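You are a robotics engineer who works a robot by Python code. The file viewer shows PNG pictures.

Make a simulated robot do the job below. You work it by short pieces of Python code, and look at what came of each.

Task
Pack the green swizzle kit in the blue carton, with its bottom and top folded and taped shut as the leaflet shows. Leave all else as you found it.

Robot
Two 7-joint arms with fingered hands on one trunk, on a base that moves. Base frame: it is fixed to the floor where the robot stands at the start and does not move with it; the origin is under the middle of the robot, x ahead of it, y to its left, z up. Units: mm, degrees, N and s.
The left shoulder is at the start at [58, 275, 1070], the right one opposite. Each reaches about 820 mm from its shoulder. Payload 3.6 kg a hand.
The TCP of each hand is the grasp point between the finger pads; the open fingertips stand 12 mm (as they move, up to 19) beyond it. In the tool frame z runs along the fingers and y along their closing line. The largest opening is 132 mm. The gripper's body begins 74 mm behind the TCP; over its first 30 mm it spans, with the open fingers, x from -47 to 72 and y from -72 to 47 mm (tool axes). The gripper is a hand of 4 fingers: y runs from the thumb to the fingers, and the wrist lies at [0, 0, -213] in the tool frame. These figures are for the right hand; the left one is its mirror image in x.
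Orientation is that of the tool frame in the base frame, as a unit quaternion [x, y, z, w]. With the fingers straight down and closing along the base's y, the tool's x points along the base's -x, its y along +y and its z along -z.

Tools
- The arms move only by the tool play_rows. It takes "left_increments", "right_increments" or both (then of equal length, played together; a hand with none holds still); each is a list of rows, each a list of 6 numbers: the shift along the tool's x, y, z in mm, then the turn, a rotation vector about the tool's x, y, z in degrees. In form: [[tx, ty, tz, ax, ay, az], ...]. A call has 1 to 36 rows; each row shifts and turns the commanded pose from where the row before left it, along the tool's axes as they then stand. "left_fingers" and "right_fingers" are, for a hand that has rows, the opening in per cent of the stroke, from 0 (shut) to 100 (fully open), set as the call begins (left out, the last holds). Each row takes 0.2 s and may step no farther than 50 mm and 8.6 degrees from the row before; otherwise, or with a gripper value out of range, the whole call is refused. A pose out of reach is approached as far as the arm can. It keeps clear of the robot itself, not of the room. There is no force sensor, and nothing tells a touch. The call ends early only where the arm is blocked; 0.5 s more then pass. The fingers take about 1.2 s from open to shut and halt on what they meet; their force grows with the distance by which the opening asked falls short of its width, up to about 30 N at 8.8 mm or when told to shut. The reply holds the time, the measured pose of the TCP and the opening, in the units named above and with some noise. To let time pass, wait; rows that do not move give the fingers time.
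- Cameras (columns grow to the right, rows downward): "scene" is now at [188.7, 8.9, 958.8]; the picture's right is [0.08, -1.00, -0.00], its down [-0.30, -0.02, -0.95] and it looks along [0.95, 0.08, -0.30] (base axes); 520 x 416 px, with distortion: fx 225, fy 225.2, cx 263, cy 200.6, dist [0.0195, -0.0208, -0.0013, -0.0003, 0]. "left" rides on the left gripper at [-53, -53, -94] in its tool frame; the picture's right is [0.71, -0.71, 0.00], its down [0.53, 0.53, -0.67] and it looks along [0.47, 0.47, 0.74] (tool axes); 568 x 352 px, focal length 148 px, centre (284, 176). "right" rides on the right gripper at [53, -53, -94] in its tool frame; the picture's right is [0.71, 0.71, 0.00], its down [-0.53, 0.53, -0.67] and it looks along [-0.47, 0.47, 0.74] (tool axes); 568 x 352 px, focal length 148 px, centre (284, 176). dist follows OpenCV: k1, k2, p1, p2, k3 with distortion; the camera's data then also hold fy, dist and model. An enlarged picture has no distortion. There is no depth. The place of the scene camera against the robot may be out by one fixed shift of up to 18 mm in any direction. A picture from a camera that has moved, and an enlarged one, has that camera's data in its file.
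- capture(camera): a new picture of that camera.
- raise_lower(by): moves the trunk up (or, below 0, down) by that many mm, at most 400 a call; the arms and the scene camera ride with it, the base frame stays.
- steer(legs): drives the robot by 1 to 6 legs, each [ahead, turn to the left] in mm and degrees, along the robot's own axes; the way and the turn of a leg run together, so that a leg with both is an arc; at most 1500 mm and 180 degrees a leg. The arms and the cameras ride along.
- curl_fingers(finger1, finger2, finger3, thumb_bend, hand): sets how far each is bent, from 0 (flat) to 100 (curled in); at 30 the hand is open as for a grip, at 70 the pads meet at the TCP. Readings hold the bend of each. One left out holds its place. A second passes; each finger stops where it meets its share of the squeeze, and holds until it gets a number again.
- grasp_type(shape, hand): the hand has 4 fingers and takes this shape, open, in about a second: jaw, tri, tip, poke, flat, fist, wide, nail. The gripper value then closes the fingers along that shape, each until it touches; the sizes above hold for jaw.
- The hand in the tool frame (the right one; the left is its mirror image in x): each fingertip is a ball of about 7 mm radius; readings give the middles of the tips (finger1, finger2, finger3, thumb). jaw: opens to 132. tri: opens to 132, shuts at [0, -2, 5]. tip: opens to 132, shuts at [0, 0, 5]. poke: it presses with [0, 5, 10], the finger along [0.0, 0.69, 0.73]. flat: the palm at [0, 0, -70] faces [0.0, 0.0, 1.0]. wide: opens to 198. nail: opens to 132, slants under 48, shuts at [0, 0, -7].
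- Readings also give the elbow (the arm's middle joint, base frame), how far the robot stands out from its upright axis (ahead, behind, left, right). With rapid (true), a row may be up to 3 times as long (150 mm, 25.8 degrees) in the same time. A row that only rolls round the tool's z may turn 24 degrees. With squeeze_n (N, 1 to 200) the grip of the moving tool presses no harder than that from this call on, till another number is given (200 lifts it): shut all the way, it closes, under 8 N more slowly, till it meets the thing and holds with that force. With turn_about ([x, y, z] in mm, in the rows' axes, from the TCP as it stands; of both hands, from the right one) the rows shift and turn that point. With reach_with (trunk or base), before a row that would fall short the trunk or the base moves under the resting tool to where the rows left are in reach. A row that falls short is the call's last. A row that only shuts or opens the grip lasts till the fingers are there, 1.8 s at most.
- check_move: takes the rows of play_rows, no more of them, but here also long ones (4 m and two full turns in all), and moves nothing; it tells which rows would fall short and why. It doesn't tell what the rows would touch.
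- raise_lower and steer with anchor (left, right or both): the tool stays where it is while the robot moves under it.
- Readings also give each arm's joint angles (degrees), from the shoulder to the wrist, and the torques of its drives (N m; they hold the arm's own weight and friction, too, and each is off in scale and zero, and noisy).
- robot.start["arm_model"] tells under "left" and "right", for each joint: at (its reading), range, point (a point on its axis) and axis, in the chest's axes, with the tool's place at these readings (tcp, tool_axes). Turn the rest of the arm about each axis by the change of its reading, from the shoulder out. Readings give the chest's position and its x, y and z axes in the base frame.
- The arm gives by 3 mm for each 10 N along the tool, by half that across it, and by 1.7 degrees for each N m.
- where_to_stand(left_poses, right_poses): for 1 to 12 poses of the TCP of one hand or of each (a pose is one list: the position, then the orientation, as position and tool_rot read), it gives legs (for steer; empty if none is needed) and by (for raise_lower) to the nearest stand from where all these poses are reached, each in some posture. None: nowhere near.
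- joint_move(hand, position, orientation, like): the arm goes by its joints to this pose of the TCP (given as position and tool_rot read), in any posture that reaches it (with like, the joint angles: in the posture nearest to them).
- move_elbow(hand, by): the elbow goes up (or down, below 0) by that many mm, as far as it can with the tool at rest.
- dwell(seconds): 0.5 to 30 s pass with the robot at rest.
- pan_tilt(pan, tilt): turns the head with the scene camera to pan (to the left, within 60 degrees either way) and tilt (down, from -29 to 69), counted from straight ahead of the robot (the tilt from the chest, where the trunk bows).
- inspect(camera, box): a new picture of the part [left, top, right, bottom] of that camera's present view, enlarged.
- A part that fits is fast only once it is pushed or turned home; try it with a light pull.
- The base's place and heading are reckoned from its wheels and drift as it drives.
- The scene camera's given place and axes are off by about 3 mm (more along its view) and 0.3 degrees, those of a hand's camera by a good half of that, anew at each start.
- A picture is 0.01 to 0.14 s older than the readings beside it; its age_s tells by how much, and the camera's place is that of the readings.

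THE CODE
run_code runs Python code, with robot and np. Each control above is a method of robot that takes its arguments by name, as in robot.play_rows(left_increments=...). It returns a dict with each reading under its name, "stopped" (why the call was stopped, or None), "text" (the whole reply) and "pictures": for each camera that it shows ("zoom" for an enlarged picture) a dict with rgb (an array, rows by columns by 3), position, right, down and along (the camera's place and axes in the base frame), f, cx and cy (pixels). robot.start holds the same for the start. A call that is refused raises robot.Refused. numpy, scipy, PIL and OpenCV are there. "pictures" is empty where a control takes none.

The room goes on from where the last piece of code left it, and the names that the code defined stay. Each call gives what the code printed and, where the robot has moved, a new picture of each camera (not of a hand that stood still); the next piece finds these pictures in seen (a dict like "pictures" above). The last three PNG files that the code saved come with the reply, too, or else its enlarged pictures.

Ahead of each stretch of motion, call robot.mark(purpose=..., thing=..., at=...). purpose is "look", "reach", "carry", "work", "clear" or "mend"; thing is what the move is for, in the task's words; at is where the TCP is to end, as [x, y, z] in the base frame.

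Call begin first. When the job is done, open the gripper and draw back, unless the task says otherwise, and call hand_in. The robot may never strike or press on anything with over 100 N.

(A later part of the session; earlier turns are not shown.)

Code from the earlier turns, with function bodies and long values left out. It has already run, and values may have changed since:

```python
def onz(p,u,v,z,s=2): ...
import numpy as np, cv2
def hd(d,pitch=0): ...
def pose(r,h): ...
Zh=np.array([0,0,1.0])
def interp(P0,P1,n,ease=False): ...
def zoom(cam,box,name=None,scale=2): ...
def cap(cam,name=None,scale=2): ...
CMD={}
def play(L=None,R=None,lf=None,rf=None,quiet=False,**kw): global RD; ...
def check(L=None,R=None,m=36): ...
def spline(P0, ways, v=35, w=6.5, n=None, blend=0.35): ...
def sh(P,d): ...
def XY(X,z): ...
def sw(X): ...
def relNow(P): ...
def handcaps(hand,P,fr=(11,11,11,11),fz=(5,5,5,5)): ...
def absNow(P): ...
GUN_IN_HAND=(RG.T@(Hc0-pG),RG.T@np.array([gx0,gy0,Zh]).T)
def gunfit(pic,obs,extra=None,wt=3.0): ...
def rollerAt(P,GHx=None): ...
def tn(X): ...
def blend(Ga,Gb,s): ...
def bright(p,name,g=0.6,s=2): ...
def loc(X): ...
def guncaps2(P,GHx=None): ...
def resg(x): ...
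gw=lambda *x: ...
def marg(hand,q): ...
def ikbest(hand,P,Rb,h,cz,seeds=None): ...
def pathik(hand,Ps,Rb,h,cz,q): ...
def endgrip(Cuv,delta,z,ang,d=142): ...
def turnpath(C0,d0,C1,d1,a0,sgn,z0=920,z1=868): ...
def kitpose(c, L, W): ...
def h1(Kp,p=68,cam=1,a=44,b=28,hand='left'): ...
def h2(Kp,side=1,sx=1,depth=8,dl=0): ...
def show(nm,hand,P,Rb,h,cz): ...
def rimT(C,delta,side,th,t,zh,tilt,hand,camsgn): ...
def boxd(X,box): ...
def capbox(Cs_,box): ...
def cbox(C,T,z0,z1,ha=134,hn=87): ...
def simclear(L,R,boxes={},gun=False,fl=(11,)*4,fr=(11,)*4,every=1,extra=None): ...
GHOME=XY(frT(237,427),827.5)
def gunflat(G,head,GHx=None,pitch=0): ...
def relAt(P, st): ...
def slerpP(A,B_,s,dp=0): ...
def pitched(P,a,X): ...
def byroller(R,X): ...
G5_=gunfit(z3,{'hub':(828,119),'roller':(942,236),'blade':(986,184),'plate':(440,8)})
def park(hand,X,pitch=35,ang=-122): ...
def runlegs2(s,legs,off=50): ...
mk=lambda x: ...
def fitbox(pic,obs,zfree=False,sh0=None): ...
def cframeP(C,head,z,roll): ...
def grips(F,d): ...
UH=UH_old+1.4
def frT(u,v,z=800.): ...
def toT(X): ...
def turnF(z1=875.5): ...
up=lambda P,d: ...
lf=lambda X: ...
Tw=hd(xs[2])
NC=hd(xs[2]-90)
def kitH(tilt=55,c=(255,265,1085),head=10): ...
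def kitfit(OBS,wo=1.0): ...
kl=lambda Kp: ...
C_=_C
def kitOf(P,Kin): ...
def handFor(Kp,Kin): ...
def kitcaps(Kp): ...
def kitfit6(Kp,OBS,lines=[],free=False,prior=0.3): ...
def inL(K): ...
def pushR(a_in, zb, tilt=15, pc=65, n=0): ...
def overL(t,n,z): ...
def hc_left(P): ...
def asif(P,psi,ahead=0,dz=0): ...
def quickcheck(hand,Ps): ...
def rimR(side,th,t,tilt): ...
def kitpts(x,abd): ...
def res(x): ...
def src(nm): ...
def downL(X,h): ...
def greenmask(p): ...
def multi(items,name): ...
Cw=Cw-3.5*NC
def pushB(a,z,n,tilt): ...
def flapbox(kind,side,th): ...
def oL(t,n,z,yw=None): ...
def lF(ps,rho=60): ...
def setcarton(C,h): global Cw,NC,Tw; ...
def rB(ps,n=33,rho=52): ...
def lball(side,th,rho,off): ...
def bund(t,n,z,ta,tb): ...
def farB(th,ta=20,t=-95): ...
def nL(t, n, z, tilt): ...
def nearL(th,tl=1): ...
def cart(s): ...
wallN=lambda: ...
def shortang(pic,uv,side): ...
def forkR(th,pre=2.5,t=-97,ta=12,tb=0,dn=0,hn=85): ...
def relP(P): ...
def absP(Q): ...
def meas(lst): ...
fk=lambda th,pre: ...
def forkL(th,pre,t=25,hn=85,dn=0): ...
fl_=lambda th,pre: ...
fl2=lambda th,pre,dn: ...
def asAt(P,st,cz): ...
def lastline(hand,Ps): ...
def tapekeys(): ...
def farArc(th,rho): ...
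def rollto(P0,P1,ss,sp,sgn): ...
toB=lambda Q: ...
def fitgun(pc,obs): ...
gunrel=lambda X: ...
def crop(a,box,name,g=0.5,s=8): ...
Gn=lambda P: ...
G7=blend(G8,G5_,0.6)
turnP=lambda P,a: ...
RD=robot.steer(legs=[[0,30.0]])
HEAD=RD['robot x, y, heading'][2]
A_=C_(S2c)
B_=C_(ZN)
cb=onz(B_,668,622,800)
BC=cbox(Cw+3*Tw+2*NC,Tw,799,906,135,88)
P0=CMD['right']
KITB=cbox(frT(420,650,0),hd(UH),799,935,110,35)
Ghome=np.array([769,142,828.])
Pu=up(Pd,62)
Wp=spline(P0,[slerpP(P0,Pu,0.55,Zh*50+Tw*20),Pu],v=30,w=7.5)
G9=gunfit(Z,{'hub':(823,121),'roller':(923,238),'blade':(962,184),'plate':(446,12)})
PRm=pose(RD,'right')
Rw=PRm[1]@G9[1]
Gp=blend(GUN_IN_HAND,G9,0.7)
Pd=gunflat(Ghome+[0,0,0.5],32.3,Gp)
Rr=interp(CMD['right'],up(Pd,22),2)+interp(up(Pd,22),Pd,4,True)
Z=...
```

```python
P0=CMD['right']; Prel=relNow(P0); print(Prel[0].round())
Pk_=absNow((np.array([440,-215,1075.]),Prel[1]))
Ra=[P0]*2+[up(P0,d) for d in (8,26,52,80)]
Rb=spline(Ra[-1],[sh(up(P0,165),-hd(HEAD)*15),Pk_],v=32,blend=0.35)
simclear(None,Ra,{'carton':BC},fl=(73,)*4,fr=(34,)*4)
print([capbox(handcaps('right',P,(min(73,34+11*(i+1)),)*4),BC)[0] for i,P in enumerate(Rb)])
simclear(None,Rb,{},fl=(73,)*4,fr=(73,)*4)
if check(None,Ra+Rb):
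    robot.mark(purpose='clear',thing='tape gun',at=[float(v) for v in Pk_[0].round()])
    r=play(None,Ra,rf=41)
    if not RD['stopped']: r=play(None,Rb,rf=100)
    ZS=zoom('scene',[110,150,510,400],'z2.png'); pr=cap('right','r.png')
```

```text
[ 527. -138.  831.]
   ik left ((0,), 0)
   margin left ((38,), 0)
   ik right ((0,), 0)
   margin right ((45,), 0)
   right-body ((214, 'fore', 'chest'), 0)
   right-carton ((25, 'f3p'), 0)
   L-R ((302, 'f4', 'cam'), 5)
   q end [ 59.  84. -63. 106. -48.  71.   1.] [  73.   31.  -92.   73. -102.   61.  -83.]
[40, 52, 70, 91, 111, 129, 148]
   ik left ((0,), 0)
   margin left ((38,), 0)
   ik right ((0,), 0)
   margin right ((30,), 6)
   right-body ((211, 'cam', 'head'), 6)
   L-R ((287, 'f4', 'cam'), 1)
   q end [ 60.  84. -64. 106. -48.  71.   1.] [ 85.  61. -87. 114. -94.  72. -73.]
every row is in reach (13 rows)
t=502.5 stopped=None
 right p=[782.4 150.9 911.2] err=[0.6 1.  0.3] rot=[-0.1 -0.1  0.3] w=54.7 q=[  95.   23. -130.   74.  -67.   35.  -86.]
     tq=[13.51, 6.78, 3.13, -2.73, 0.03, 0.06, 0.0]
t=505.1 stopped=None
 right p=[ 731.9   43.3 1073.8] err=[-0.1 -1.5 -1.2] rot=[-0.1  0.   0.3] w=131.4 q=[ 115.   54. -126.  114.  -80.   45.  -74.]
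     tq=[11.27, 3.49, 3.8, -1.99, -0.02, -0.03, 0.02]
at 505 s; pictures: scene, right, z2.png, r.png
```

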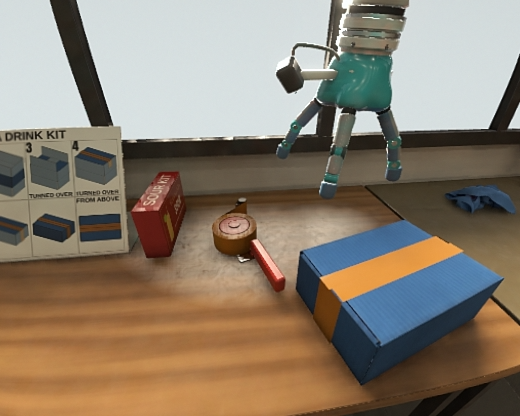

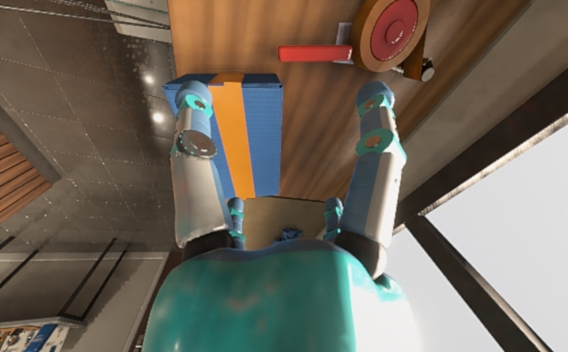

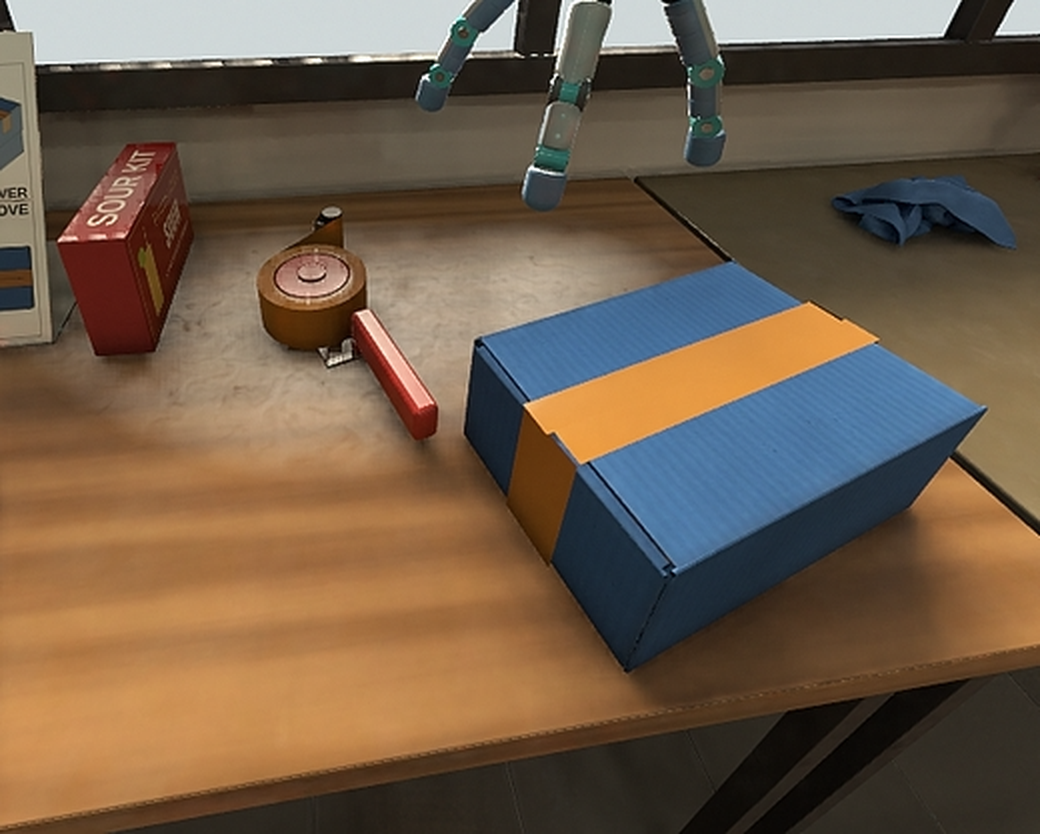

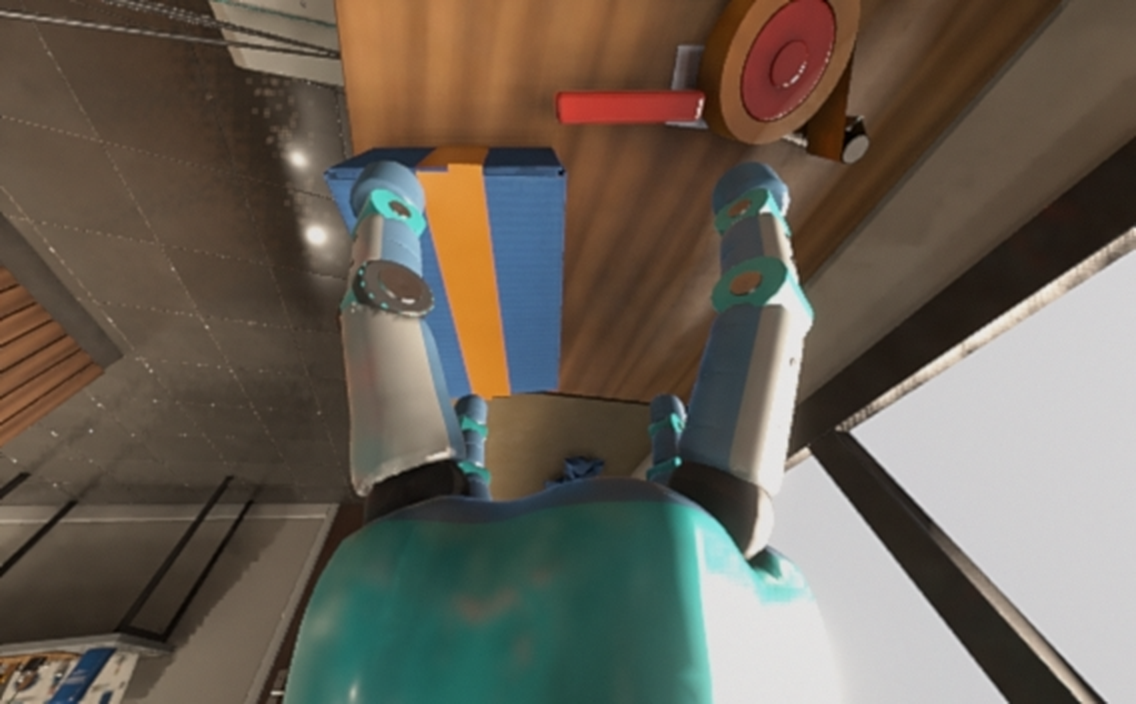

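```python
ZF=zoom('scene',[0,115,150,270],None); bright(ZF,'a.png',0.8)
pl=cap('left','l.png')
ZG=zoom('scene',[120,160,310,310],'z1.png')
Gc=C_(ZS)
now={'hub':onz(Gc,313,271,856),'roller':onz(Gc,330,213,853),'kit':onz(Gc,94,354,799),'corner':onz(Gc,630,178,799)}
was={'hub':(XY(GHOME,828)+124*hd(32.7)+27.5*hd(122.7)),'roller':(XY(GHOME,828)+229*hd(32.7)-32.5*hd(122.7)),'kit':onz(A_,254,393,799),'corner':onz(A_,583,279,799)}
for k in now: print(k,(now[k]-was[k])[:2].round())
print('carton near corners to table edge',toT(onz(Gc,628,670,799)).round(),toT(onz(Gc,910,508,799)).round(),'edge',toT(onz(Gc,640,718,799)).round(),toT(onz(Gc,1000,652,799)).round())
```

```text
hub [11. -7.]
roller [10. -5.]
kit [  7. -10.]
corner [ -4. -23.]
carton near corners to table edge [ 31. 317. 799.] [ 83.  64. 799.] edge [ 10. 322. 799.] [  0.  98. 799.]
at 505 s; pictures: a.png, l.png, z1.png
```

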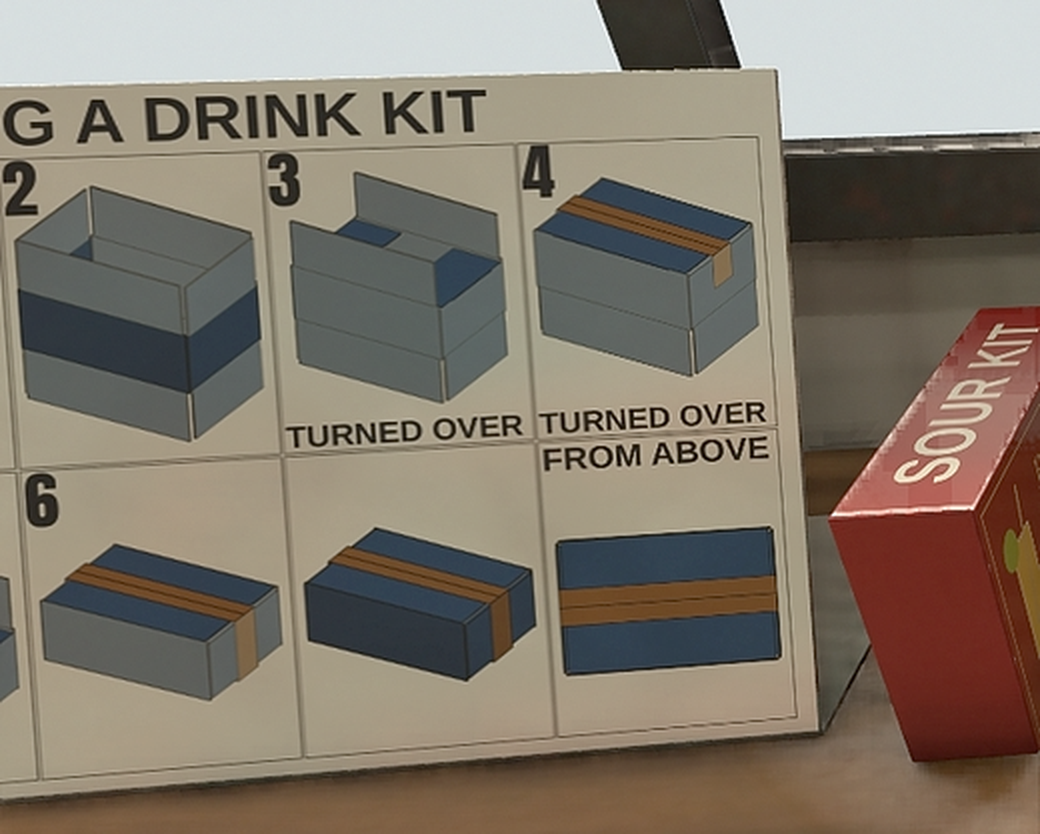

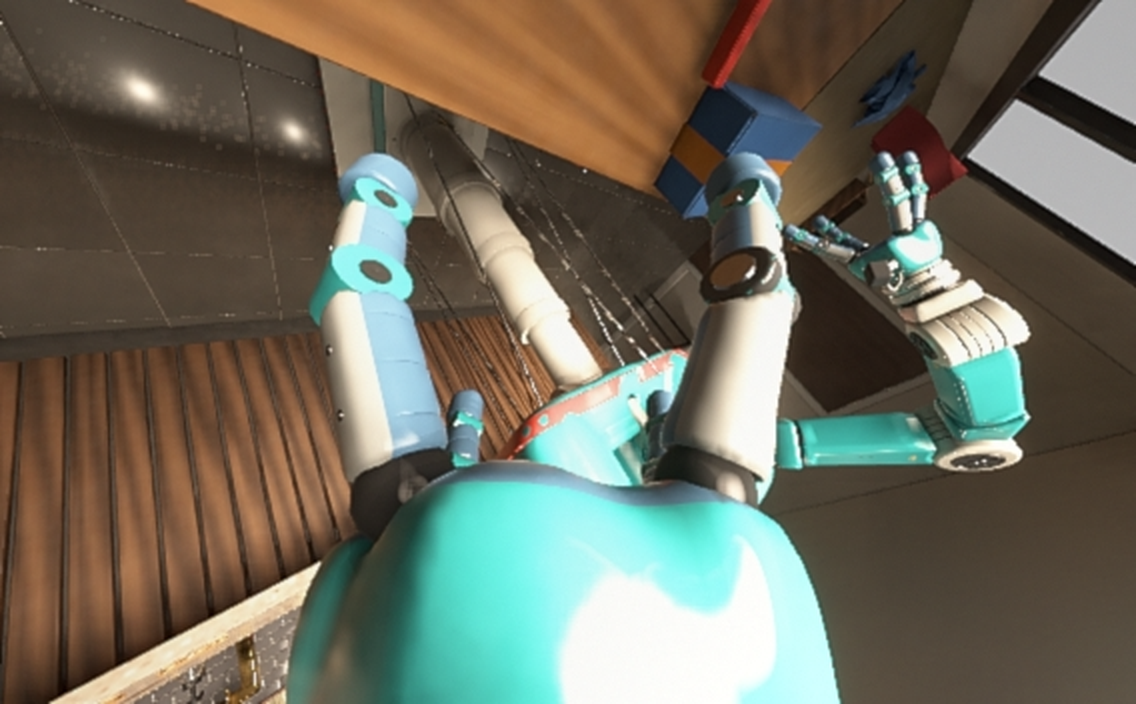

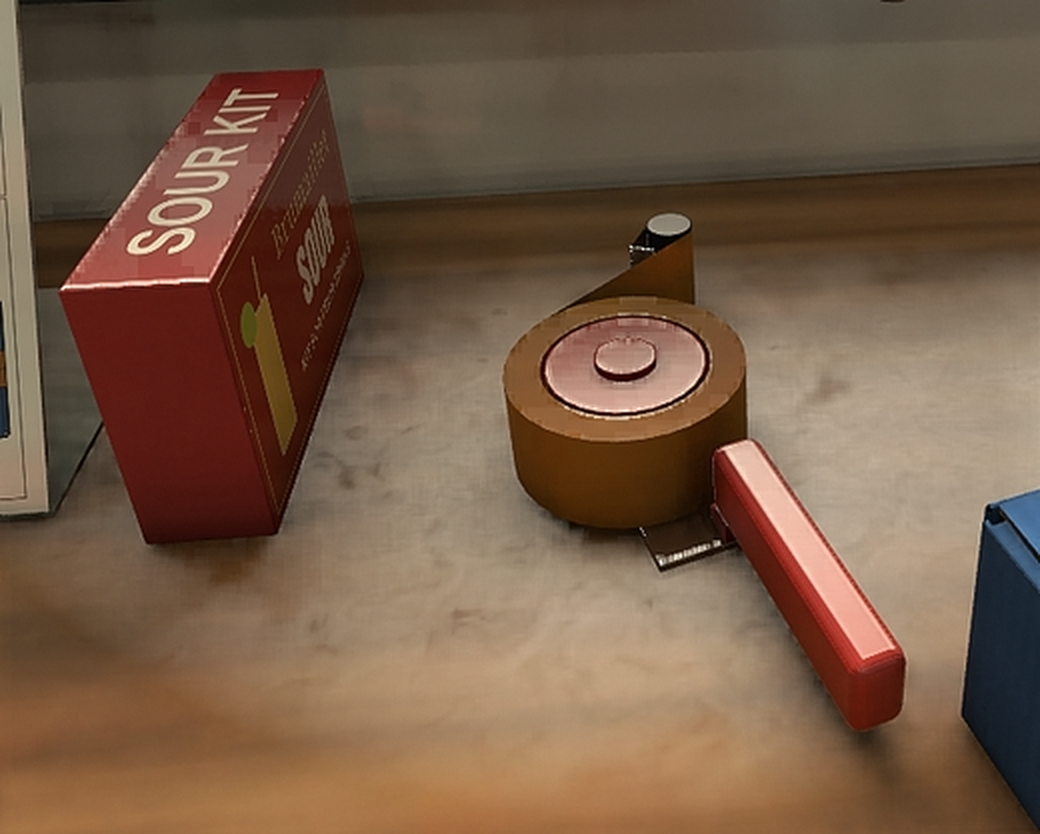

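Request:
hand_in()

```text
Handed in.
```

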